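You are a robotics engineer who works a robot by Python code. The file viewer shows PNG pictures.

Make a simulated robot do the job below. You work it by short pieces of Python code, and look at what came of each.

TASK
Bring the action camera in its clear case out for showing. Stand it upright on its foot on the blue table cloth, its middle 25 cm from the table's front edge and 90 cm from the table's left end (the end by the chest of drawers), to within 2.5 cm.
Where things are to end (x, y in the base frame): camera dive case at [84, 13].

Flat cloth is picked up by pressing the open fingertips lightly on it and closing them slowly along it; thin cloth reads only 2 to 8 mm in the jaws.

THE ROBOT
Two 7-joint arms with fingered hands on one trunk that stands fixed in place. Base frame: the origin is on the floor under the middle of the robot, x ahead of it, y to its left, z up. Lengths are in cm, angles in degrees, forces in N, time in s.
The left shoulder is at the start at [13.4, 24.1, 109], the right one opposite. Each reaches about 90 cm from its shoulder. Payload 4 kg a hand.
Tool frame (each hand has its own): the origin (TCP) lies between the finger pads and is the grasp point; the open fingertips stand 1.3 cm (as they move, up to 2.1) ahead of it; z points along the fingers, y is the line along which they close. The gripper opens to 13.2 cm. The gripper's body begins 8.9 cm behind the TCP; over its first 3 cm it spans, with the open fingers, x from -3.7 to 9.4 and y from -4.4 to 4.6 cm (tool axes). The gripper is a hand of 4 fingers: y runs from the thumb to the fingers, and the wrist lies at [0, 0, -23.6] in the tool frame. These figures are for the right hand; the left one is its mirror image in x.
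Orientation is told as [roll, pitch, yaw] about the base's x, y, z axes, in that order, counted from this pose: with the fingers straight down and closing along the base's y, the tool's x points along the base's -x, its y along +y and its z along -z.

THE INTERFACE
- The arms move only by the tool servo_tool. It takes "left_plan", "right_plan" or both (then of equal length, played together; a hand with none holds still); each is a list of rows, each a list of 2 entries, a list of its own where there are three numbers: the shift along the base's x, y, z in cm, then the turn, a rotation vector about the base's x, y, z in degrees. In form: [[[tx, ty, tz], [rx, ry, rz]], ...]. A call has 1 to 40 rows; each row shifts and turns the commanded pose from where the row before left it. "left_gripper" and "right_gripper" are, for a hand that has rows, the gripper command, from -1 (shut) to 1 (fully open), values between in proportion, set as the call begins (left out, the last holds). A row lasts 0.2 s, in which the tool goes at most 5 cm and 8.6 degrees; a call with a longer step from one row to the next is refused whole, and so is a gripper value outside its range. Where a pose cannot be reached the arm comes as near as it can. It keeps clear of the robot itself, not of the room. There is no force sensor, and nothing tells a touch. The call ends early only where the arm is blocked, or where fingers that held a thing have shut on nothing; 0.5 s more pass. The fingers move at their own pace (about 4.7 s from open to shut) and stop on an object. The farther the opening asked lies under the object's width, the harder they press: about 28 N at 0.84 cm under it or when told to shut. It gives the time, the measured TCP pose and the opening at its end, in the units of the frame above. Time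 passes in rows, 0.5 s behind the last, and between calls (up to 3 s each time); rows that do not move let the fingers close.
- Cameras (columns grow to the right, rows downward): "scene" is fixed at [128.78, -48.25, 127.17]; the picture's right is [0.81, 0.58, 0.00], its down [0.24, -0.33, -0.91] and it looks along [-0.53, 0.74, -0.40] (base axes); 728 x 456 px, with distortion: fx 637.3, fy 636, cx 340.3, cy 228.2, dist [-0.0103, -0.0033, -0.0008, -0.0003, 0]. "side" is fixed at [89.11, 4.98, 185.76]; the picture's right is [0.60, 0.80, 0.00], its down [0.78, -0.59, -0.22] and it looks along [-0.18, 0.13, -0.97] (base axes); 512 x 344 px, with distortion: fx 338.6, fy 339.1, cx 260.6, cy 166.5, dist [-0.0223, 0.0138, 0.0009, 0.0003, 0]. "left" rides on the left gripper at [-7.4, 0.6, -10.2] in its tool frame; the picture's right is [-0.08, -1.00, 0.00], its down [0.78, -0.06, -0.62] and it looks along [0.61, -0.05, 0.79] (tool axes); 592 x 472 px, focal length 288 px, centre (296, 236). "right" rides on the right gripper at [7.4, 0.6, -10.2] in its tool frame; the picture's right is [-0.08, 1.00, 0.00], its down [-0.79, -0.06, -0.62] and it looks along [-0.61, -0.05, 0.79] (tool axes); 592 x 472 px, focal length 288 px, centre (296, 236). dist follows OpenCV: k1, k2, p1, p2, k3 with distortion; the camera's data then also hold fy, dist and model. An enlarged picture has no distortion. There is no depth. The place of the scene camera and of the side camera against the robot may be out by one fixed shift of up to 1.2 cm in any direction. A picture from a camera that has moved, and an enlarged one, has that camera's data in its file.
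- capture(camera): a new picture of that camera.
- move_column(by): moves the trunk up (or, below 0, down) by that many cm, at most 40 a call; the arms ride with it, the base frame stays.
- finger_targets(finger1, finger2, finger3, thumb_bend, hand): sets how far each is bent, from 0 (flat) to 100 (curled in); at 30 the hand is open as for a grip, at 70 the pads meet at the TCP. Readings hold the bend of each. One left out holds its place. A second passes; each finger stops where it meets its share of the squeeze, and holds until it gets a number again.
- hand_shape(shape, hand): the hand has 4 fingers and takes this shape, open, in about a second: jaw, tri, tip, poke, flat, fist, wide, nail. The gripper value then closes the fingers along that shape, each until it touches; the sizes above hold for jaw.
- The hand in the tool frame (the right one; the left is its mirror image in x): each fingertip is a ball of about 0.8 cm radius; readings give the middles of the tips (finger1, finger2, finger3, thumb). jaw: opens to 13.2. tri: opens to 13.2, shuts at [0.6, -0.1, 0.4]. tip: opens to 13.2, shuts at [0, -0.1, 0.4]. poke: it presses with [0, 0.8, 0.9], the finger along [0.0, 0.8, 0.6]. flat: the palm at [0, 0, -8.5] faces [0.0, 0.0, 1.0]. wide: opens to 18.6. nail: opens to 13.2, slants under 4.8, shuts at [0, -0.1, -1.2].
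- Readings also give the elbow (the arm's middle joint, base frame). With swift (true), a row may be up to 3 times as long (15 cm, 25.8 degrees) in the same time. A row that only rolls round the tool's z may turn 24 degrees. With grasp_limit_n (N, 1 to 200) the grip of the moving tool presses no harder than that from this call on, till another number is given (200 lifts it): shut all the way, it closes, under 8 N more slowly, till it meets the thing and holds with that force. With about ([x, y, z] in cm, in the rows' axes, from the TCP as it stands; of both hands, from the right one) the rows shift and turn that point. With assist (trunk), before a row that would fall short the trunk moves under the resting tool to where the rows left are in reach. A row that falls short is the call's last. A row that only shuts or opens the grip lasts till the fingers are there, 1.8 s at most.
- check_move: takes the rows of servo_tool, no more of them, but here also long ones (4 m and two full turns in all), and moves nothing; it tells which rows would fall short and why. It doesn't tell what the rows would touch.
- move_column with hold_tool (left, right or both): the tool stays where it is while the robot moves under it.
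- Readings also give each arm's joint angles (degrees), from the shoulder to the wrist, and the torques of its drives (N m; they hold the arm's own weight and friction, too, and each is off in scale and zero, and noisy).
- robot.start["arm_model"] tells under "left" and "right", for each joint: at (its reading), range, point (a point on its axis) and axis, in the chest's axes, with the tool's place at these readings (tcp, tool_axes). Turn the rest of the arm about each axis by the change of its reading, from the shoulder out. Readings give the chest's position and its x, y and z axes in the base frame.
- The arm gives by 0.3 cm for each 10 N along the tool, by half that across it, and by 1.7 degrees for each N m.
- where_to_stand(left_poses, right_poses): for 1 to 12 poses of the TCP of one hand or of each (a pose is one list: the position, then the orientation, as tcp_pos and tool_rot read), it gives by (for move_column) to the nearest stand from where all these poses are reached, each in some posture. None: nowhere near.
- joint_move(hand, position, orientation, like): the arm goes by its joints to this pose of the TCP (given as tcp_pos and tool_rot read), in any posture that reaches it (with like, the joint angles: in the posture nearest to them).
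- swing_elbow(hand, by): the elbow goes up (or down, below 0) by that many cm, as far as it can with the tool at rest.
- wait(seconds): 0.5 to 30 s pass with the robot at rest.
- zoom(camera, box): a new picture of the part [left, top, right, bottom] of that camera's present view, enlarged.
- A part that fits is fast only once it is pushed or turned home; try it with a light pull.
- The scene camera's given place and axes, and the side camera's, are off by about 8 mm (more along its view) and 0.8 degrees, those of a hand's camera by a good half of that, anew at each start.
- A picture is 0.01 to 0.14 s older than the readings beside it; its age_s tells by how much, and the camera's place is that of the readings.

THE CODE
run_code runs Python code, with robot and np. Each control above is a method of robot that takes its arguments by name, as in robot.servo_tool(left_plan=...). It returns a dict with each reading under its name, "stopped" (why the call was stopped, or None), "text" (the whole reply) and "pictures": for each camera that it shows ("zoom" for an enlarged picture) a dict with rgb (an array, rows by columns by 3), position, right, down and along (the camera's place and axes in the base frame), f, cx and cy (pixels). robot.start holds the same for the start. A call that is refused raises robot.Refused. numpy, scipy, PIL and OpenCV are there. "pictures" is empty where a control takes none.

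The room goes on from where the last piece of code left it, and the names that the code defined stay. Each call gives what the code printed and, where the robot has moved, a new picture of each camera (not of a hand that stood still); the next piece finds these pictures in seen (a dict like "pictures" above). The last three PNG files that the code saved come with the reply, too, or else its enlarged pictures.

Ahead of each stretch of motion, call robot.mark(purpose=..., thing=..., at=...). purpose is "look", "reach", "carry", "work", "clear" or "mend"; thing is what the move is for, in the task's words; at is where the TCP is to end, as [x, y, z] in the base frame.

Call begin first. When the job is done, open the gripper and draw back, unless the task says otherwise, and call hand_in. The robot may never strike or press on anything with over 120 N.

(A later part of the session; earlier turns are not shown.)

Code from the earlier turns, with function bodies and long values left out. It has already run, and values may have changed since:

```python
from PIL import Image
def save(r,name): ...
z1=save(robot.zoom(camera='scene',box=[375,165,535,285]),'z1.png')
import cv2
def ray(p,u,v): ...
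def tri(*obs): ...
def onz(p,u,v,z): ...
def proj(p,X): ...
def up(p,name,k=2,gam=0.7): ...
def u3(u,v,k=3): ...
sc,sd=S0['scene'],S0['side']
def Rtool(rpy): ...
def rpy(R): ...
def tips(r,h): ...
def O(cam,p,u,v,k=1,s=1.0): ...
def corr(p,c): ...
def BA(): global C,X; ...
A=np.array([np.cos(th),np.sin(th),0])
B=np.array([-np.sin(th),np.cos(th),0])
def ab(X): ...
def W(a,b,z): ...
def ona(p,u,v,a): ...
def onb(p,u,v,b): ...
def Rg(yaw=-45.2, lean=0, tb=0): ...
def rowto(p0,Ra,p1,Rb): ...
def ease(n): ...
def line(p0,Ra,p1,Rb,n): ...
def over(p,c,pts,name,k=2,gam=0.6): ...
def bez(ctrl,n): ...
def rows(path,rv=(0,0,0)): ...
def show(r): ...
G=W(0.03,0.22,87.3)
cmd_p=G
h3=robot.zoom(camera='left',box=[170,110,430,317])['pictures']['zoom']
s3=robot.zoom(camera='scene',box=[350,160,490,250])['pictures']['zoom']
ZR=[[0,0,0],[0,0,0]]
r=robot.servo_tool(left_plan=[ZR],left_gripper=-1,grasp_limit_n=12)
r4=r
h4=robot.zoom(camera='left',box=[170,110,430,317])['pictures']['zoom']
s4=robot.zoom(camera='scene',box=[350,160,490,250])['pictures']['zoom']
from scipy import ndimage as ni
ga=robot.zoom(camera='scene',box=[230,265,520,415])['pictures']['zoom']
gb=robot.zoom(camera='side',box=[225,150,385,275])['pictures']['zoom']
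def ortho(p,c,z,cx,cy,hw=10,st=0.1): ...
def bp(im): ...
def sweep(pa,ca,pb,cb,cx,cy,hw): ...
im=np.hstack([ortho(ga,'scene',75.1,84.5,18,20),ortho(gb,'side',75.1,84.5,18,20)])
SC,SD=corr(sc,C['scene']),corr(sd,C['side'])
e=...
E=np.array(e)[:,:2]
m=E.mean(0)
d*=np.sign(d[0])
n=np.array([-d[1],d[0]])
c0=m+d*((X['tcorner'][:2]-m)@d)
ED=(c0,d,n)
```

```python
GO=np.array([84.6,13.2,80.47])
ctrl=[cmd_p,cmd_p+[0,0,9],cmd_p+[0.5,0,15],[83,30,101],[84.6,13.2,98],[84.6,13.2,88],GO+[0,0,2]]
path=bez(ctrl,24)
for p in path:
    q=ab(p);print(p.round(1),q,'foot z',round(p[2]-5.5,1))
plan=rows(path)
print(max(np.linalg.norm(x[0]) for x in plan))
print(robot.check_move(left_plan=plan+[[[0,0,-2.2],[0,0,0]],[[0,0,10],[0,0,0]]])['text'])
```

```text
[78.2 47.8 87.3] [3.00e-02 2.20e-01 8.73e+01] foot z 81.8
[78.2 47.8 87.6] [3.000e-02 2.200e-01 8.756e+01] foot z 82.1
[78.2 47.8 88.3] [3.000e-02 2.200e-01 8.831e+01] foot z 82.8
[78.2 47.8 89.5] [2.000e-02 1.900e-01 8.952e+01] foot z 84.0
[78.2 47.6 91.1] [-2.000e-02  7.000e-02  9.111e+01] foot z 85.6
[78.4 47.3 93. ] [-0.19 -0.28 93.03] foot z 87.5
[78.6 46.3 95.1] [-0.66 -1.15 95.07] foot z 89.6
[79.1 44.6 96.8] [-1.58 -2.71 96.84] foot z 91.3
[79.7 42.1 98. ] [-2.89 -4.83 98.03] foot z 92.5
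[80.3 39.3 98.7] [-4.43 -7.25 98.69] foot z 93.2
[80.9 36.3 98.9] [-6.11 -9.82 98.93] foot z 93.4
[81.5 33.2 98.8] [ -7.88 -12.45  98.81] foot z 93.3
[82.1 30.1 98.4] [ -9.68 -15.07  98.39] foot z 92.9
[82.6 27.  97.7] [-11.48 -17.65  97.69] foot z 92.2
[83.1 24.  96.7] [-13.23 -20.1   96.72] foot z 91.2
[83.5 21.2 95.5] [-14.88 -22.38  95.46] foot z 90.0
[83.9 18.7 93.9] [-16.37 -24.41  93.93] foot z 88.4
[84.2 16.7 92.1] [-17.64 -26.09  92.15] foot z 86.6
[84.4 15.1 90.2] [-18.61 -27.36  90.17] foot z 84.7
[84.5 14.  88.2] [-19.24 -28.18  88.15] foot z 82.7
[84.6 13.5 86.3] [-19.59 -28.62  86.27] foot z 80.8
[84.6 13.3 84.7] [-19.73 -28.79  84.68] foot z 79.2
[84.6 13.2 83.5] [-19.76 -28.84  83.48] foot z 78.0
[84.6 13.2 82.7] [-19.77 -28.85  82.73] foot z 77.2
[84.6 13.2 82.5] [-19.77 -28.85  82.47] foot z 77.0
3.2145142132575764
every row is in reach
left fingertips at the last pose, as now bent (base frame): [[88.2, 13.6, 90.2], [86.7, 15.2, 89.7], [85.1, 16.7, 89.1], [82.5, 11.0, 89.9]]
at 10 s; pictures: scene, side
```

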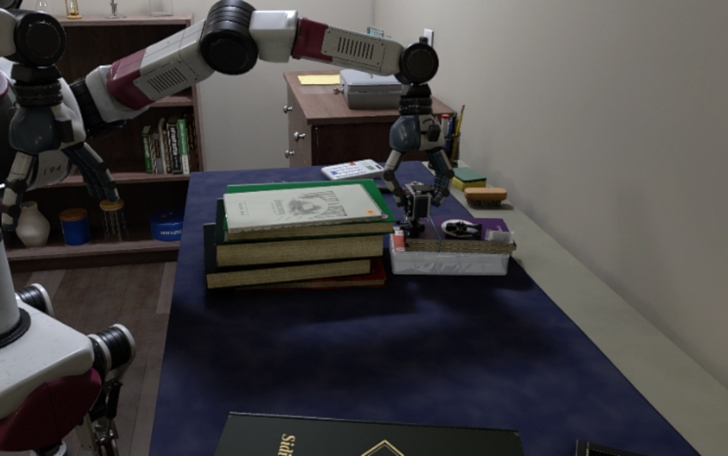

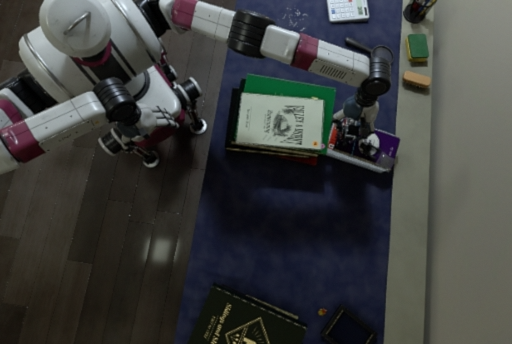

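```python
np.set_printoptions(suppress=True)
robot.mark(purpose='carry',thing='action camera in its clear case',at=GO.round(1).tolist())
r=robot.servo_tool(left_plan=plan);cmd_p=path[-1];show(r);r5=r
h5=robot.zoom(camera='left',box=[170,110,430,317])['pictures']['zoom']
u,v=proj(SC,GO+[0,0,0.5])
s5=robot.zoom(camera='scene',box=[int(u-80),int(v-55),int(u+80),int(v+55)])['pictures']['zoom']
up(h5,'h5.png')
sh=np.array(r['left_tcp_pos'])-r4['left_tcp_pos']
feat=['top button','latch ff','latch bf','latch bn','latch fn','front button','prong far']
over(s5,'scene',[X[n]+sh for n in feat]+list(tips(r,'left')),'s5.png')
```

```text
stopped None
time 14.9
left_tcp_pos [84.71, 13.32, 82.31]
left_tool_rot [0.0, -14.0, -45.2]
left_finger_gap 4.07
left_bend [58.0, 58.0, 58.0, 57.0]
left_fingertips [[-2.27, 2.75, 0.64], [-0.01, 2.89, 0.5], [2.31, 2.81, 0.52], [0.02, -3.03, 0.28]]
left_joint angles [152.6, -15.6, -19.1, 52.5, 38.1, -61.2, 34.4]
left_joint torques [29.97, 0.27, -2.54, -4.74, 0.35, 0.39, -0.03]
left_elbow [49.86, 15.51, 113.7]
chest position [17.64, 0.03, 101.52]
at 15 s; pictures: scene, left, side, h5.png, s5.png
```

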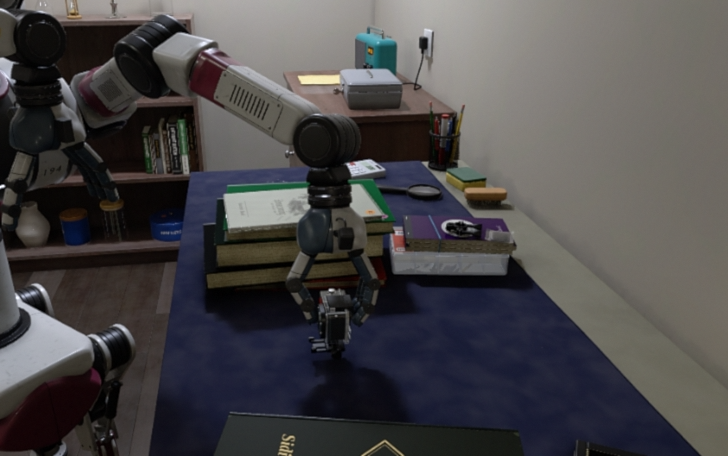

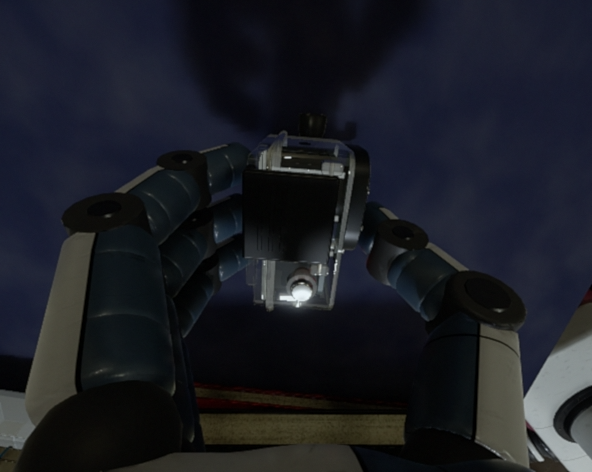

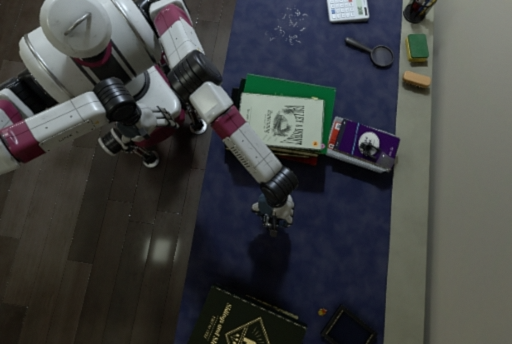

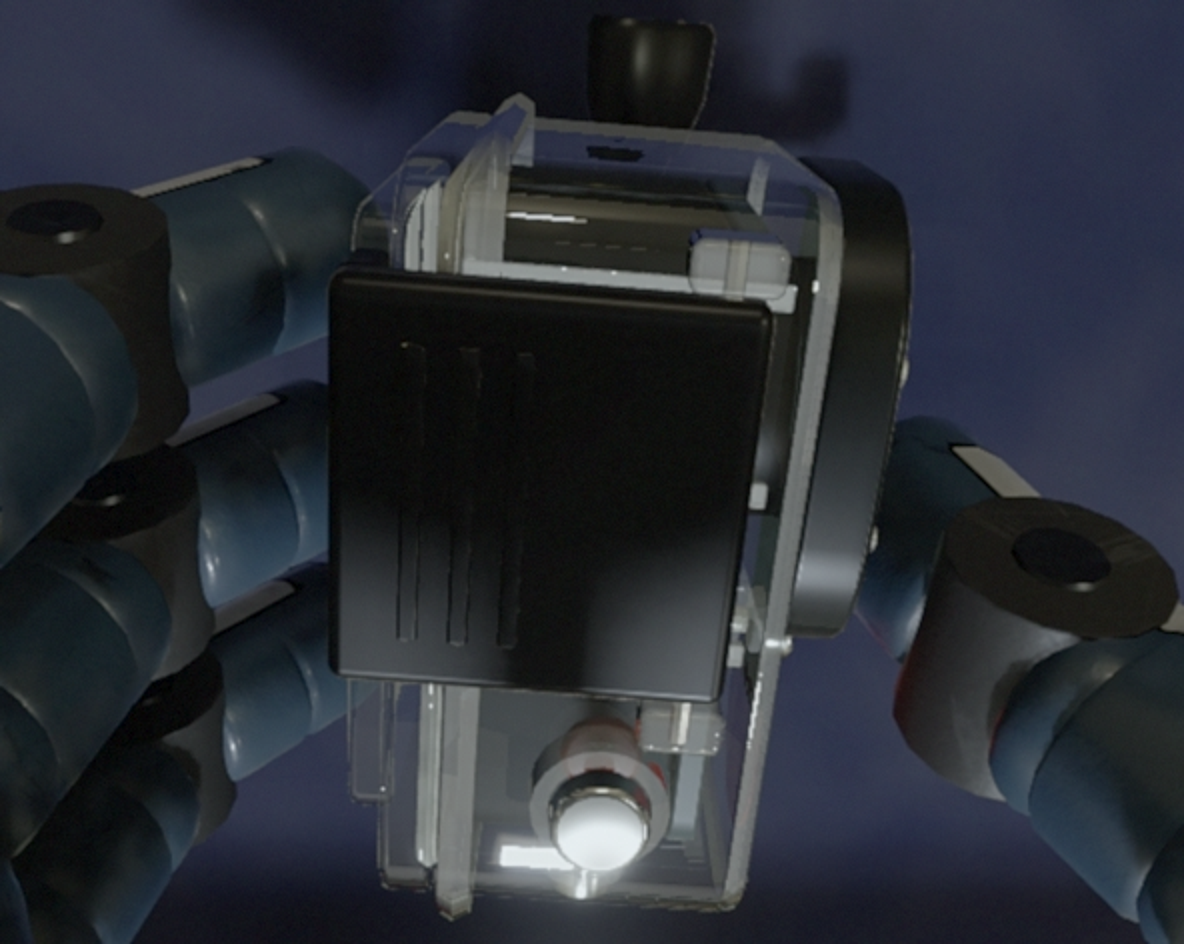

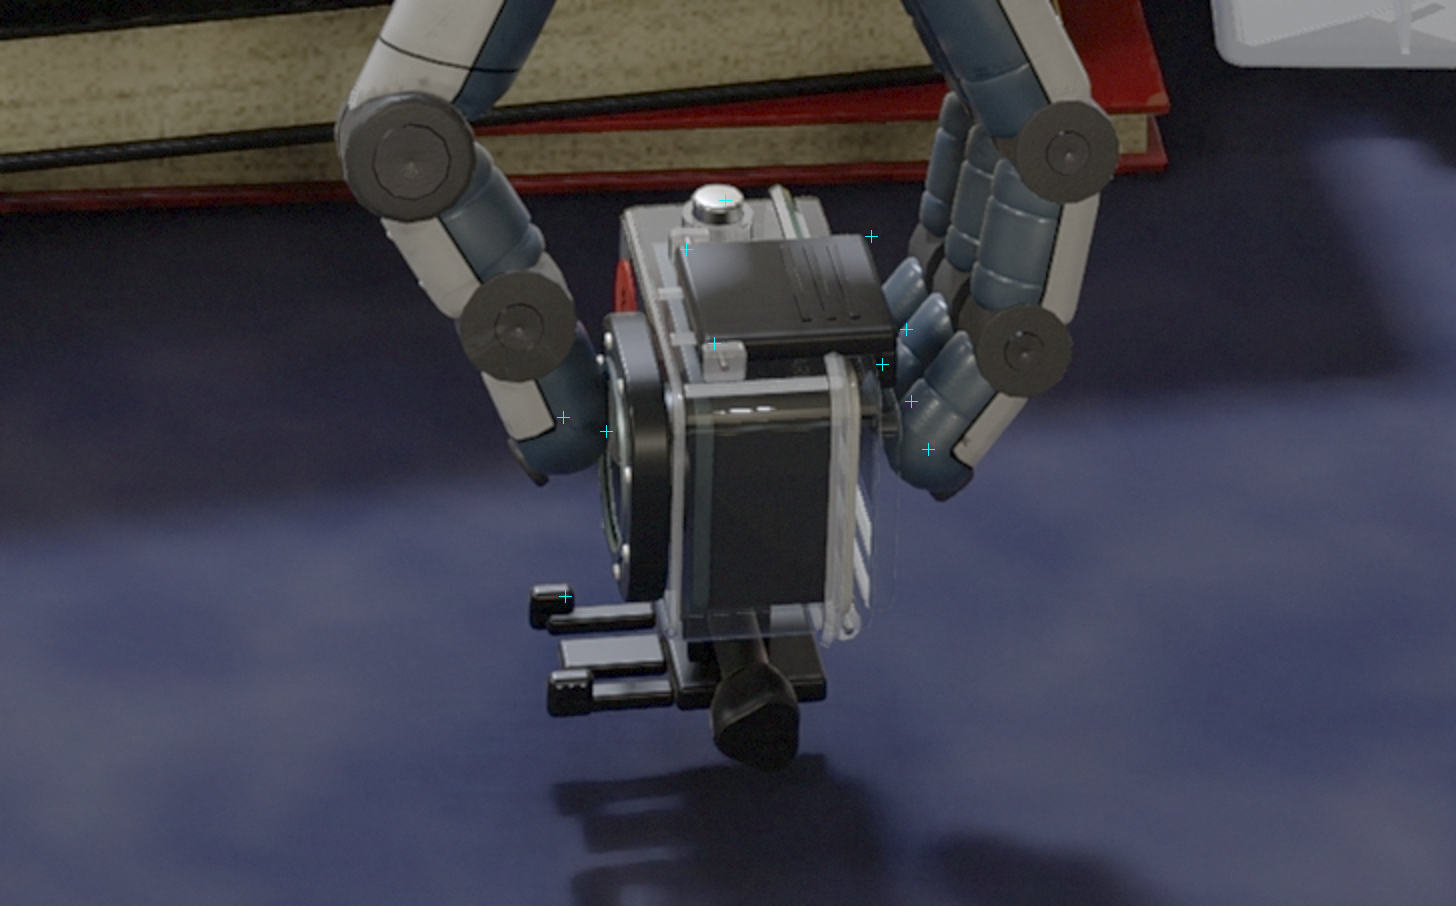

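```python
print('cloth z by hand cam',sweep(seen['left'],'left',ga,'scene',94,14,4),sweep(seen['left'],'left',gb,'side',94,14,4))
dz=[-0.55,-0.6,-0.42,-0.25,-0.13]
r=robot.servo_tool(left_plan=[[[0,0,z],[0,0,0]] for z in dz]);cmd_p=cmd_p+[0,0,sum(dz)];show(r);r6=r
h6=robot.zoom(camera='left',box=[170,110,430,317])['pictures']['zoom']
BX=[int(u-80),int(v-55),int(u+80),int(v+55)]
s6=robot.zoom(camera='scene',box=BX)['pictures']['zoom']
up(h6,'h6.png')
sh=np.array(r['left_tcp_pos'])-r4['left_tcp_pos']
over(s6,'scene',[X[n]+sh for n in feat]+list(tips(r,'left')),'s6.png',gam=0.5)
```

```text
cloth z by hand cam (np.float64(74.95), np.float64(0.397)) (np.float64(76.1), np.float64(0.43))
stopped None
time 16.2
left_tcp_pos [84.62, 13.29, 80.54]
left_tool_rot [0.1, -14.0, -45.2]
left_finger_gap 4.07
left_bend [58.0, 58.0, 58.0, 57.0]
left_fingertips [[-2.27, 2.75, 0.64], [-0.01, 2.89, 0.5], [2.31, 2.81, 0.52], [0.02, -3.03, 0.28]]
left_joint angles [151.2, -15.6, -18.7, 53.1, 38.2, -59.2, 33.9]
left_joint torques [28.8, 0.67, -2.24, -4.17, 0.3, 0.28, -0.14]
left_elbow [50.3, 15.86, 112.98]
chest position [17.6, 0.02, 101.54]
at 16 s; pictures: scene, left, side, h6.png, s6.png
```

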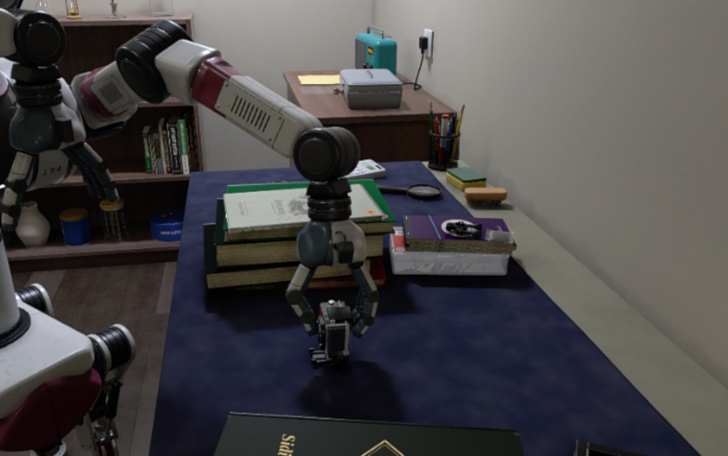

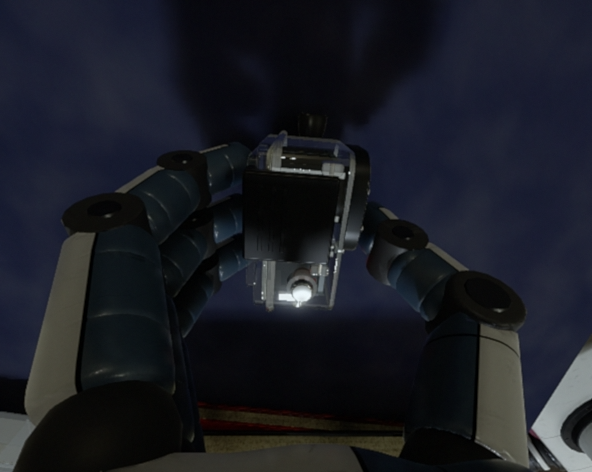

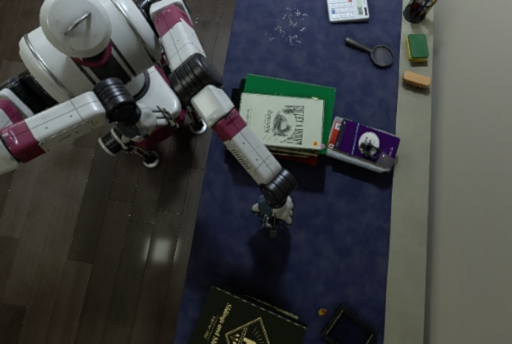

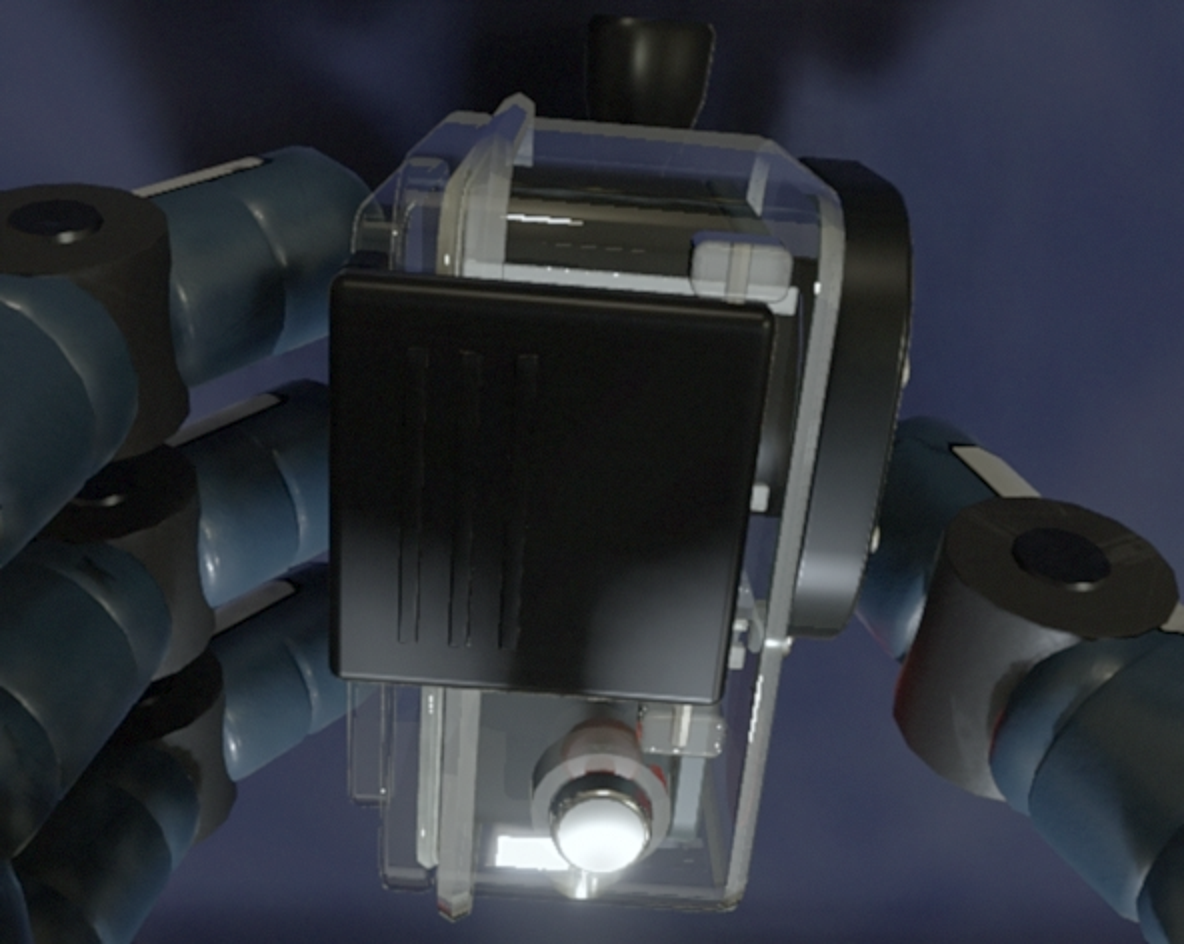

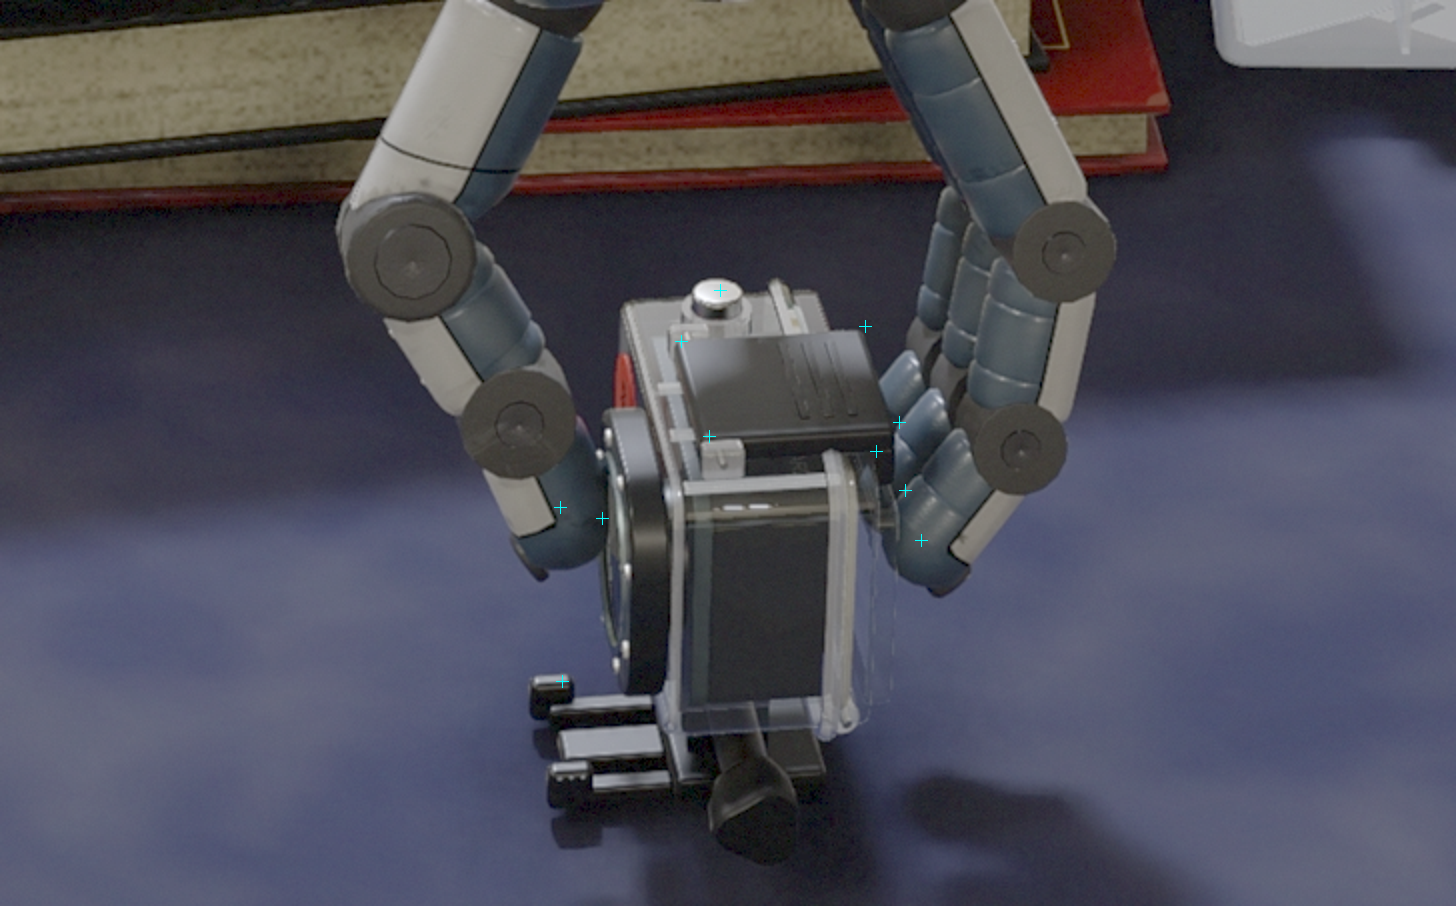

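```python
END=np.array([76.,24,98])
ret=rows(bez([cmd_p,cmd_p+[0,0,8],cmd_p+[0,0,15],END],12))
print(robot.check_move(left_plan=ret)['text'])
robot.mark(purpose='clear',thing='action camera in its clear case',at=END.tolist())
r=robot.servo_tool(left_plan=[ZR],left_gripper=0.15);show(r)
s7=robot.zoom(camera='scene',box=BX)['pictures']['zoom'];up(s7,'s7.png',2,0.5)
```

```text
every row is in reach
left fingertips at the last pose, as now bent (base frame): [[79.7, 24.4, 97.9], [78.1, 26.0, 97.4], [76.5, 27.5, 96.9], [73.9, 21.8, 97.6]]
stopped None
time 17.6
left_tcp_pos [84.56, 13.24, 80.39]
left_tool_rot [0.0, -14.0, -45.2]
left_finger_gap 7.62
left_bend [47.0, 47.0, 47.0, 47.0]
left_fingertips [[-2.36, 4.58, 0.62], [-0.04, 4.49, 0.62], [2.34, 4.6, 0.56], [0.0, -4.83, 0.41]]
left_joint angles [151.1, -15.6, -18.7, 53.1, 38.3, -59.1, 33.9]
left_joint torques [28.45, 1.15, -2.78, -4.31, 0.24, 0.21, -0.07]
left_elbow [50.15, 15.68, 112.74]
chest position [17.62, 0.02, 101.52]
at 18 s; pictures: scene, left, side, s7.png
```

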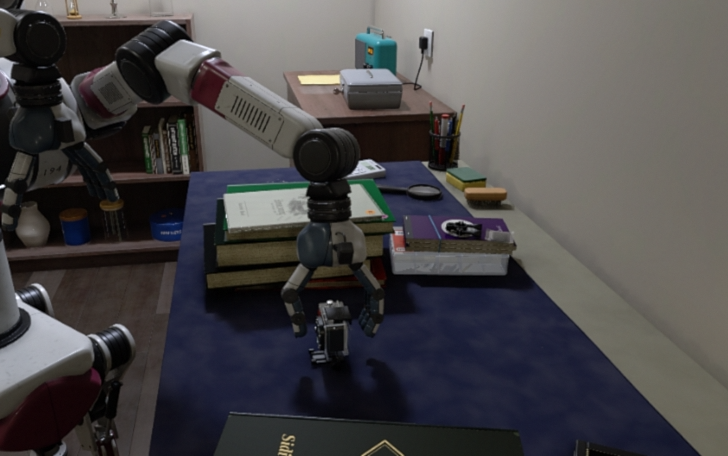

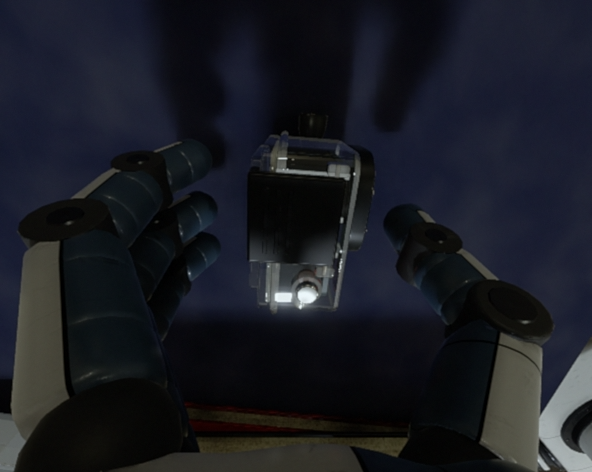

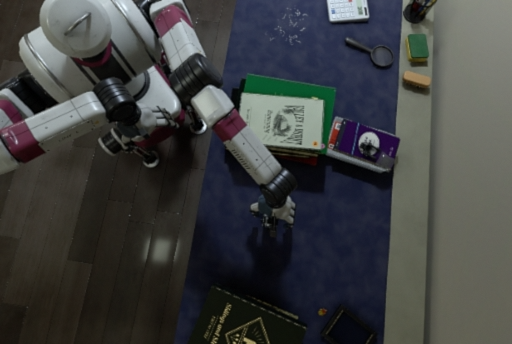

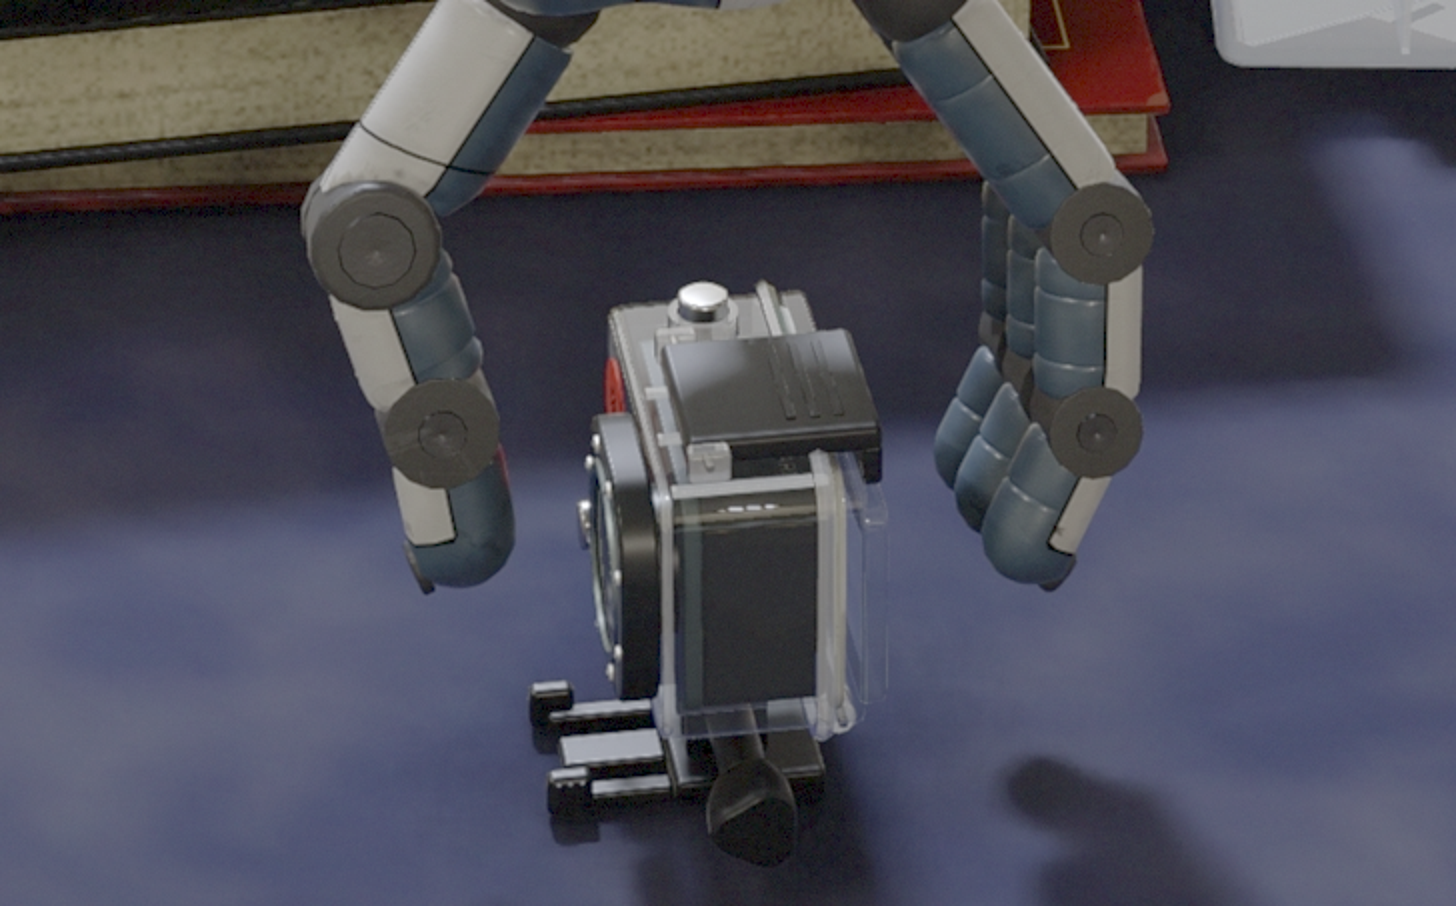

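```python
r=robot.servo_tool(left_plan=ret,left_gripper=1);show(r)
s8=robot.zoom(camera='scene',box=BX)['pictures']['zoom'];up(s8,'s8.png',2,0.6)
uu,vv=proj(SD,[84.5,13.2,80])
d8=robot.zoom(camera='side',box=[int(uu-35),int(vv-25),int(uu+35),int(vv+25)])['pictures']['zoom'];up(d8,'d8.png',2,0.6)
s9=robot.zoom(camera='scene',box=[375,165,535,285])['pictures']['zoom']
Image.fromarray(np.vstack([z1['rgb'],s9['rgb']])).save('cmp.png')
```

```text
stopped None
time 22.5
left_tcp_pos [76.1, 24.12, 97.81]
left_tool_rot [0.1, -14.0, -45.2]
left_finger_gap 13.13
left_bend [30.0, 30.0, 30.0, 30.0]
left_fingertips [[-2.29, 7.31, 0.42], [-0.02, 7.42, 0.51], [2.32, 7.41, 0.56], [0.02, -7.44, 0.41]]
left_joint angles [150.9, 38.8, 80.6, 73.4, -69.8, -89.1, 80.0]
left_joint torques [24.42, -2.78, 7.26, -1.08, 0.17, 0.28, -0.11]
left_elbow [45.03, 43.14, 112.95]
chest position [17.64, 0.02, 101.5]
at 23 s; pictures: scene, left, side, s8.png, d8.png, cmp.png
```

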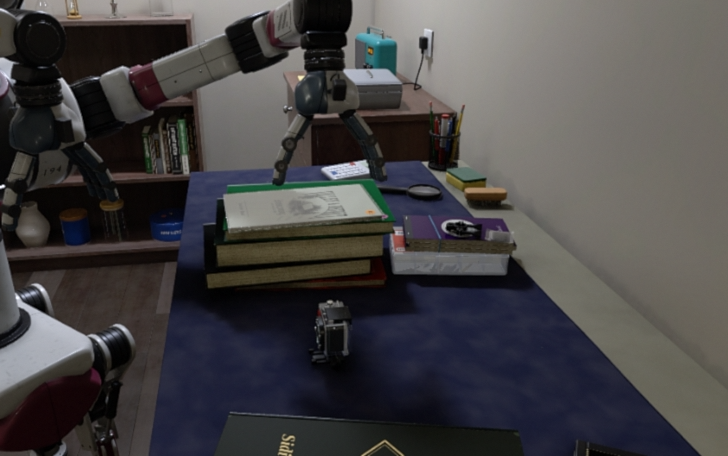

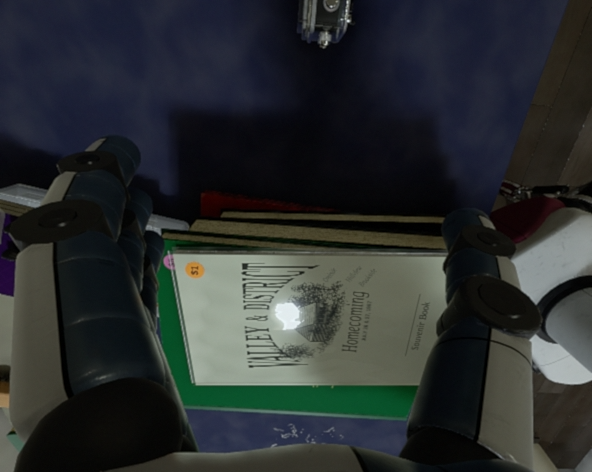

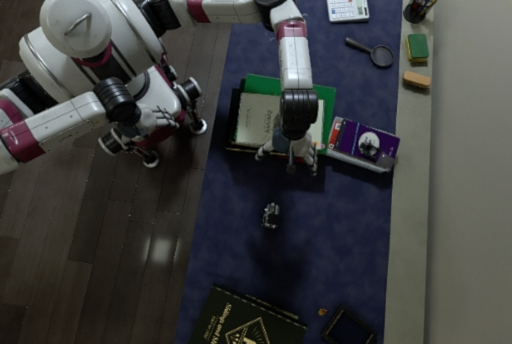

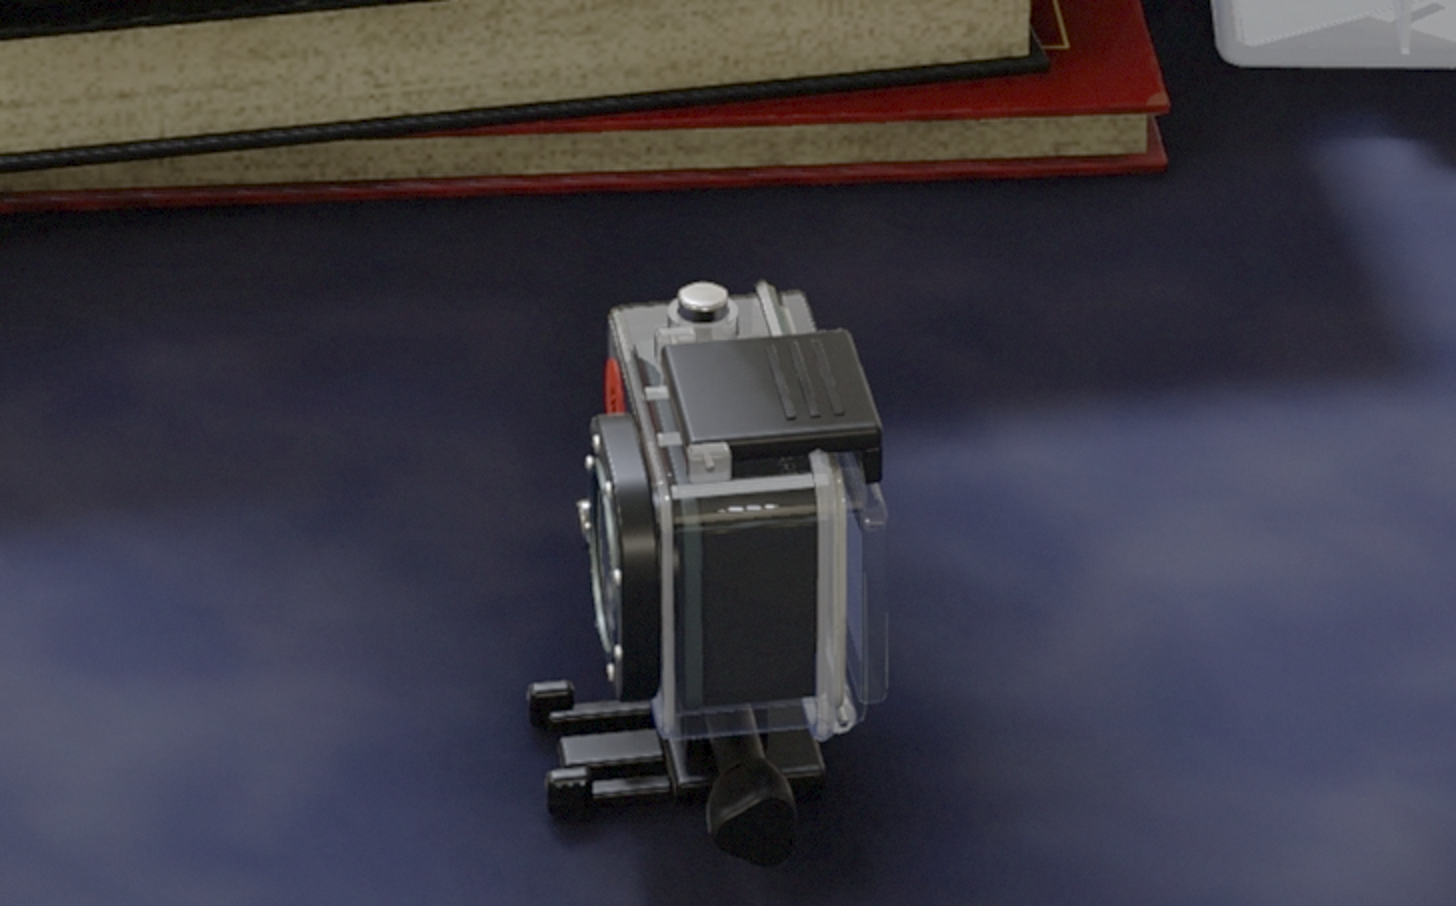

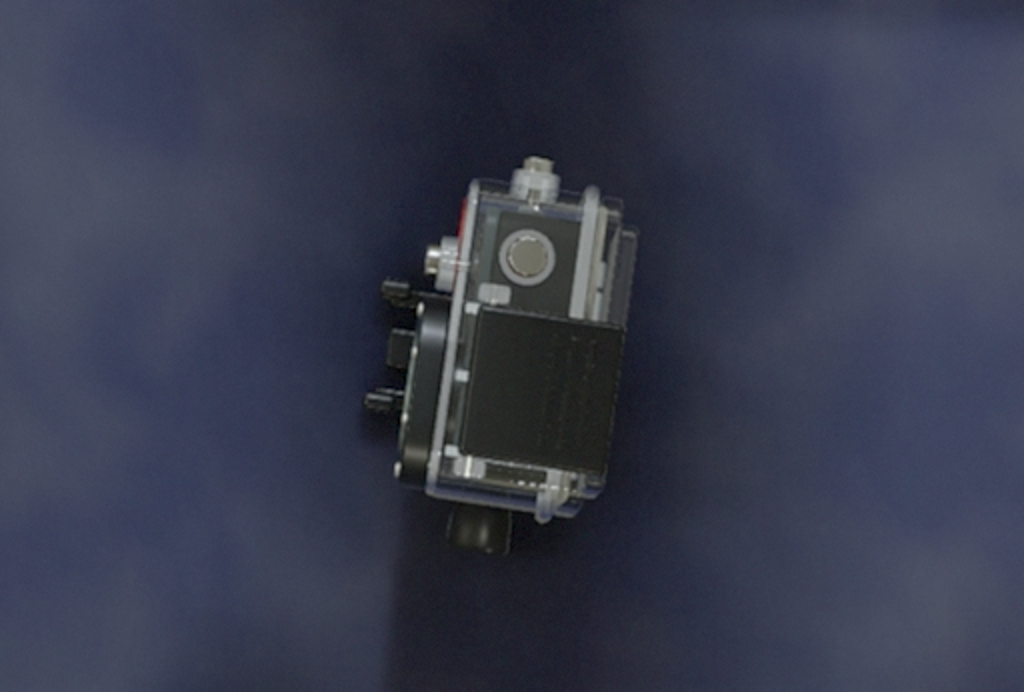

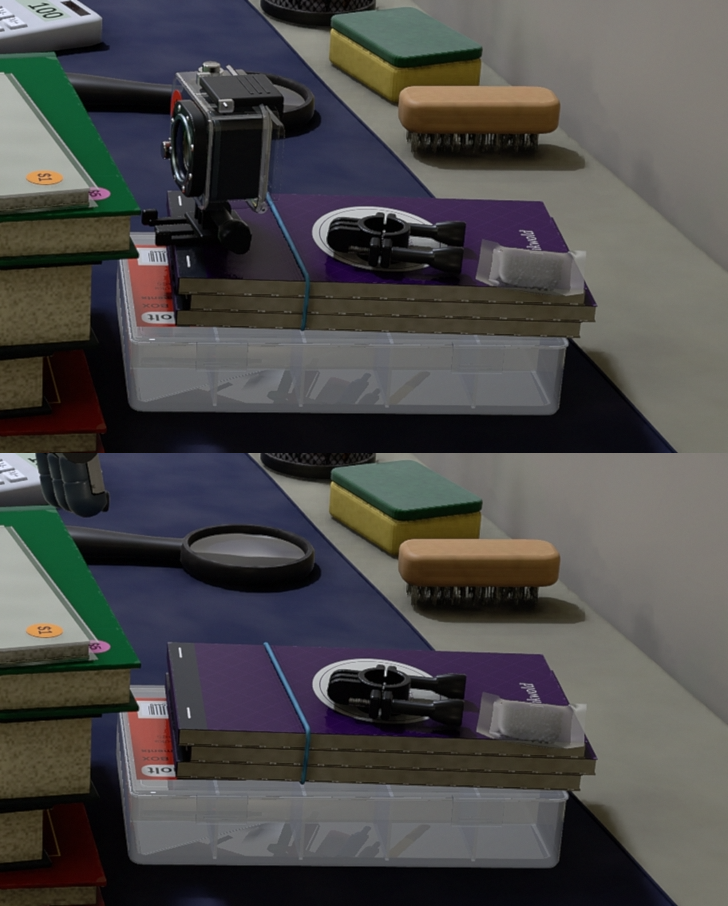

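```python
S8,D8=corr(s8,C['scene']),corr(d8,C['side'])
tb,e=tri((S8,*u3(703,296,2)),(D8,*u3(527,256,2)));print(tb,e)
mid=(tb+0.15*A-1.85*B)[:2];c0,d,n=ED
print('middle',mid,'off given',np.linalg.norm(mid-[84,13]),'from left end',(mid-c0)@d,'from front',(mid-c0)@n)
```

```text
[83.16 14.34 83.08] [0.0, 0.0]
middle [84.5700089  13.13298927] off given 0.5853172562663984 from left end 89.49769211746815 from front 23.98547101563859
at 23 s; pictures: none, as the robot has not moved
```

Request:
hand_in()

```text
Handed in.
```

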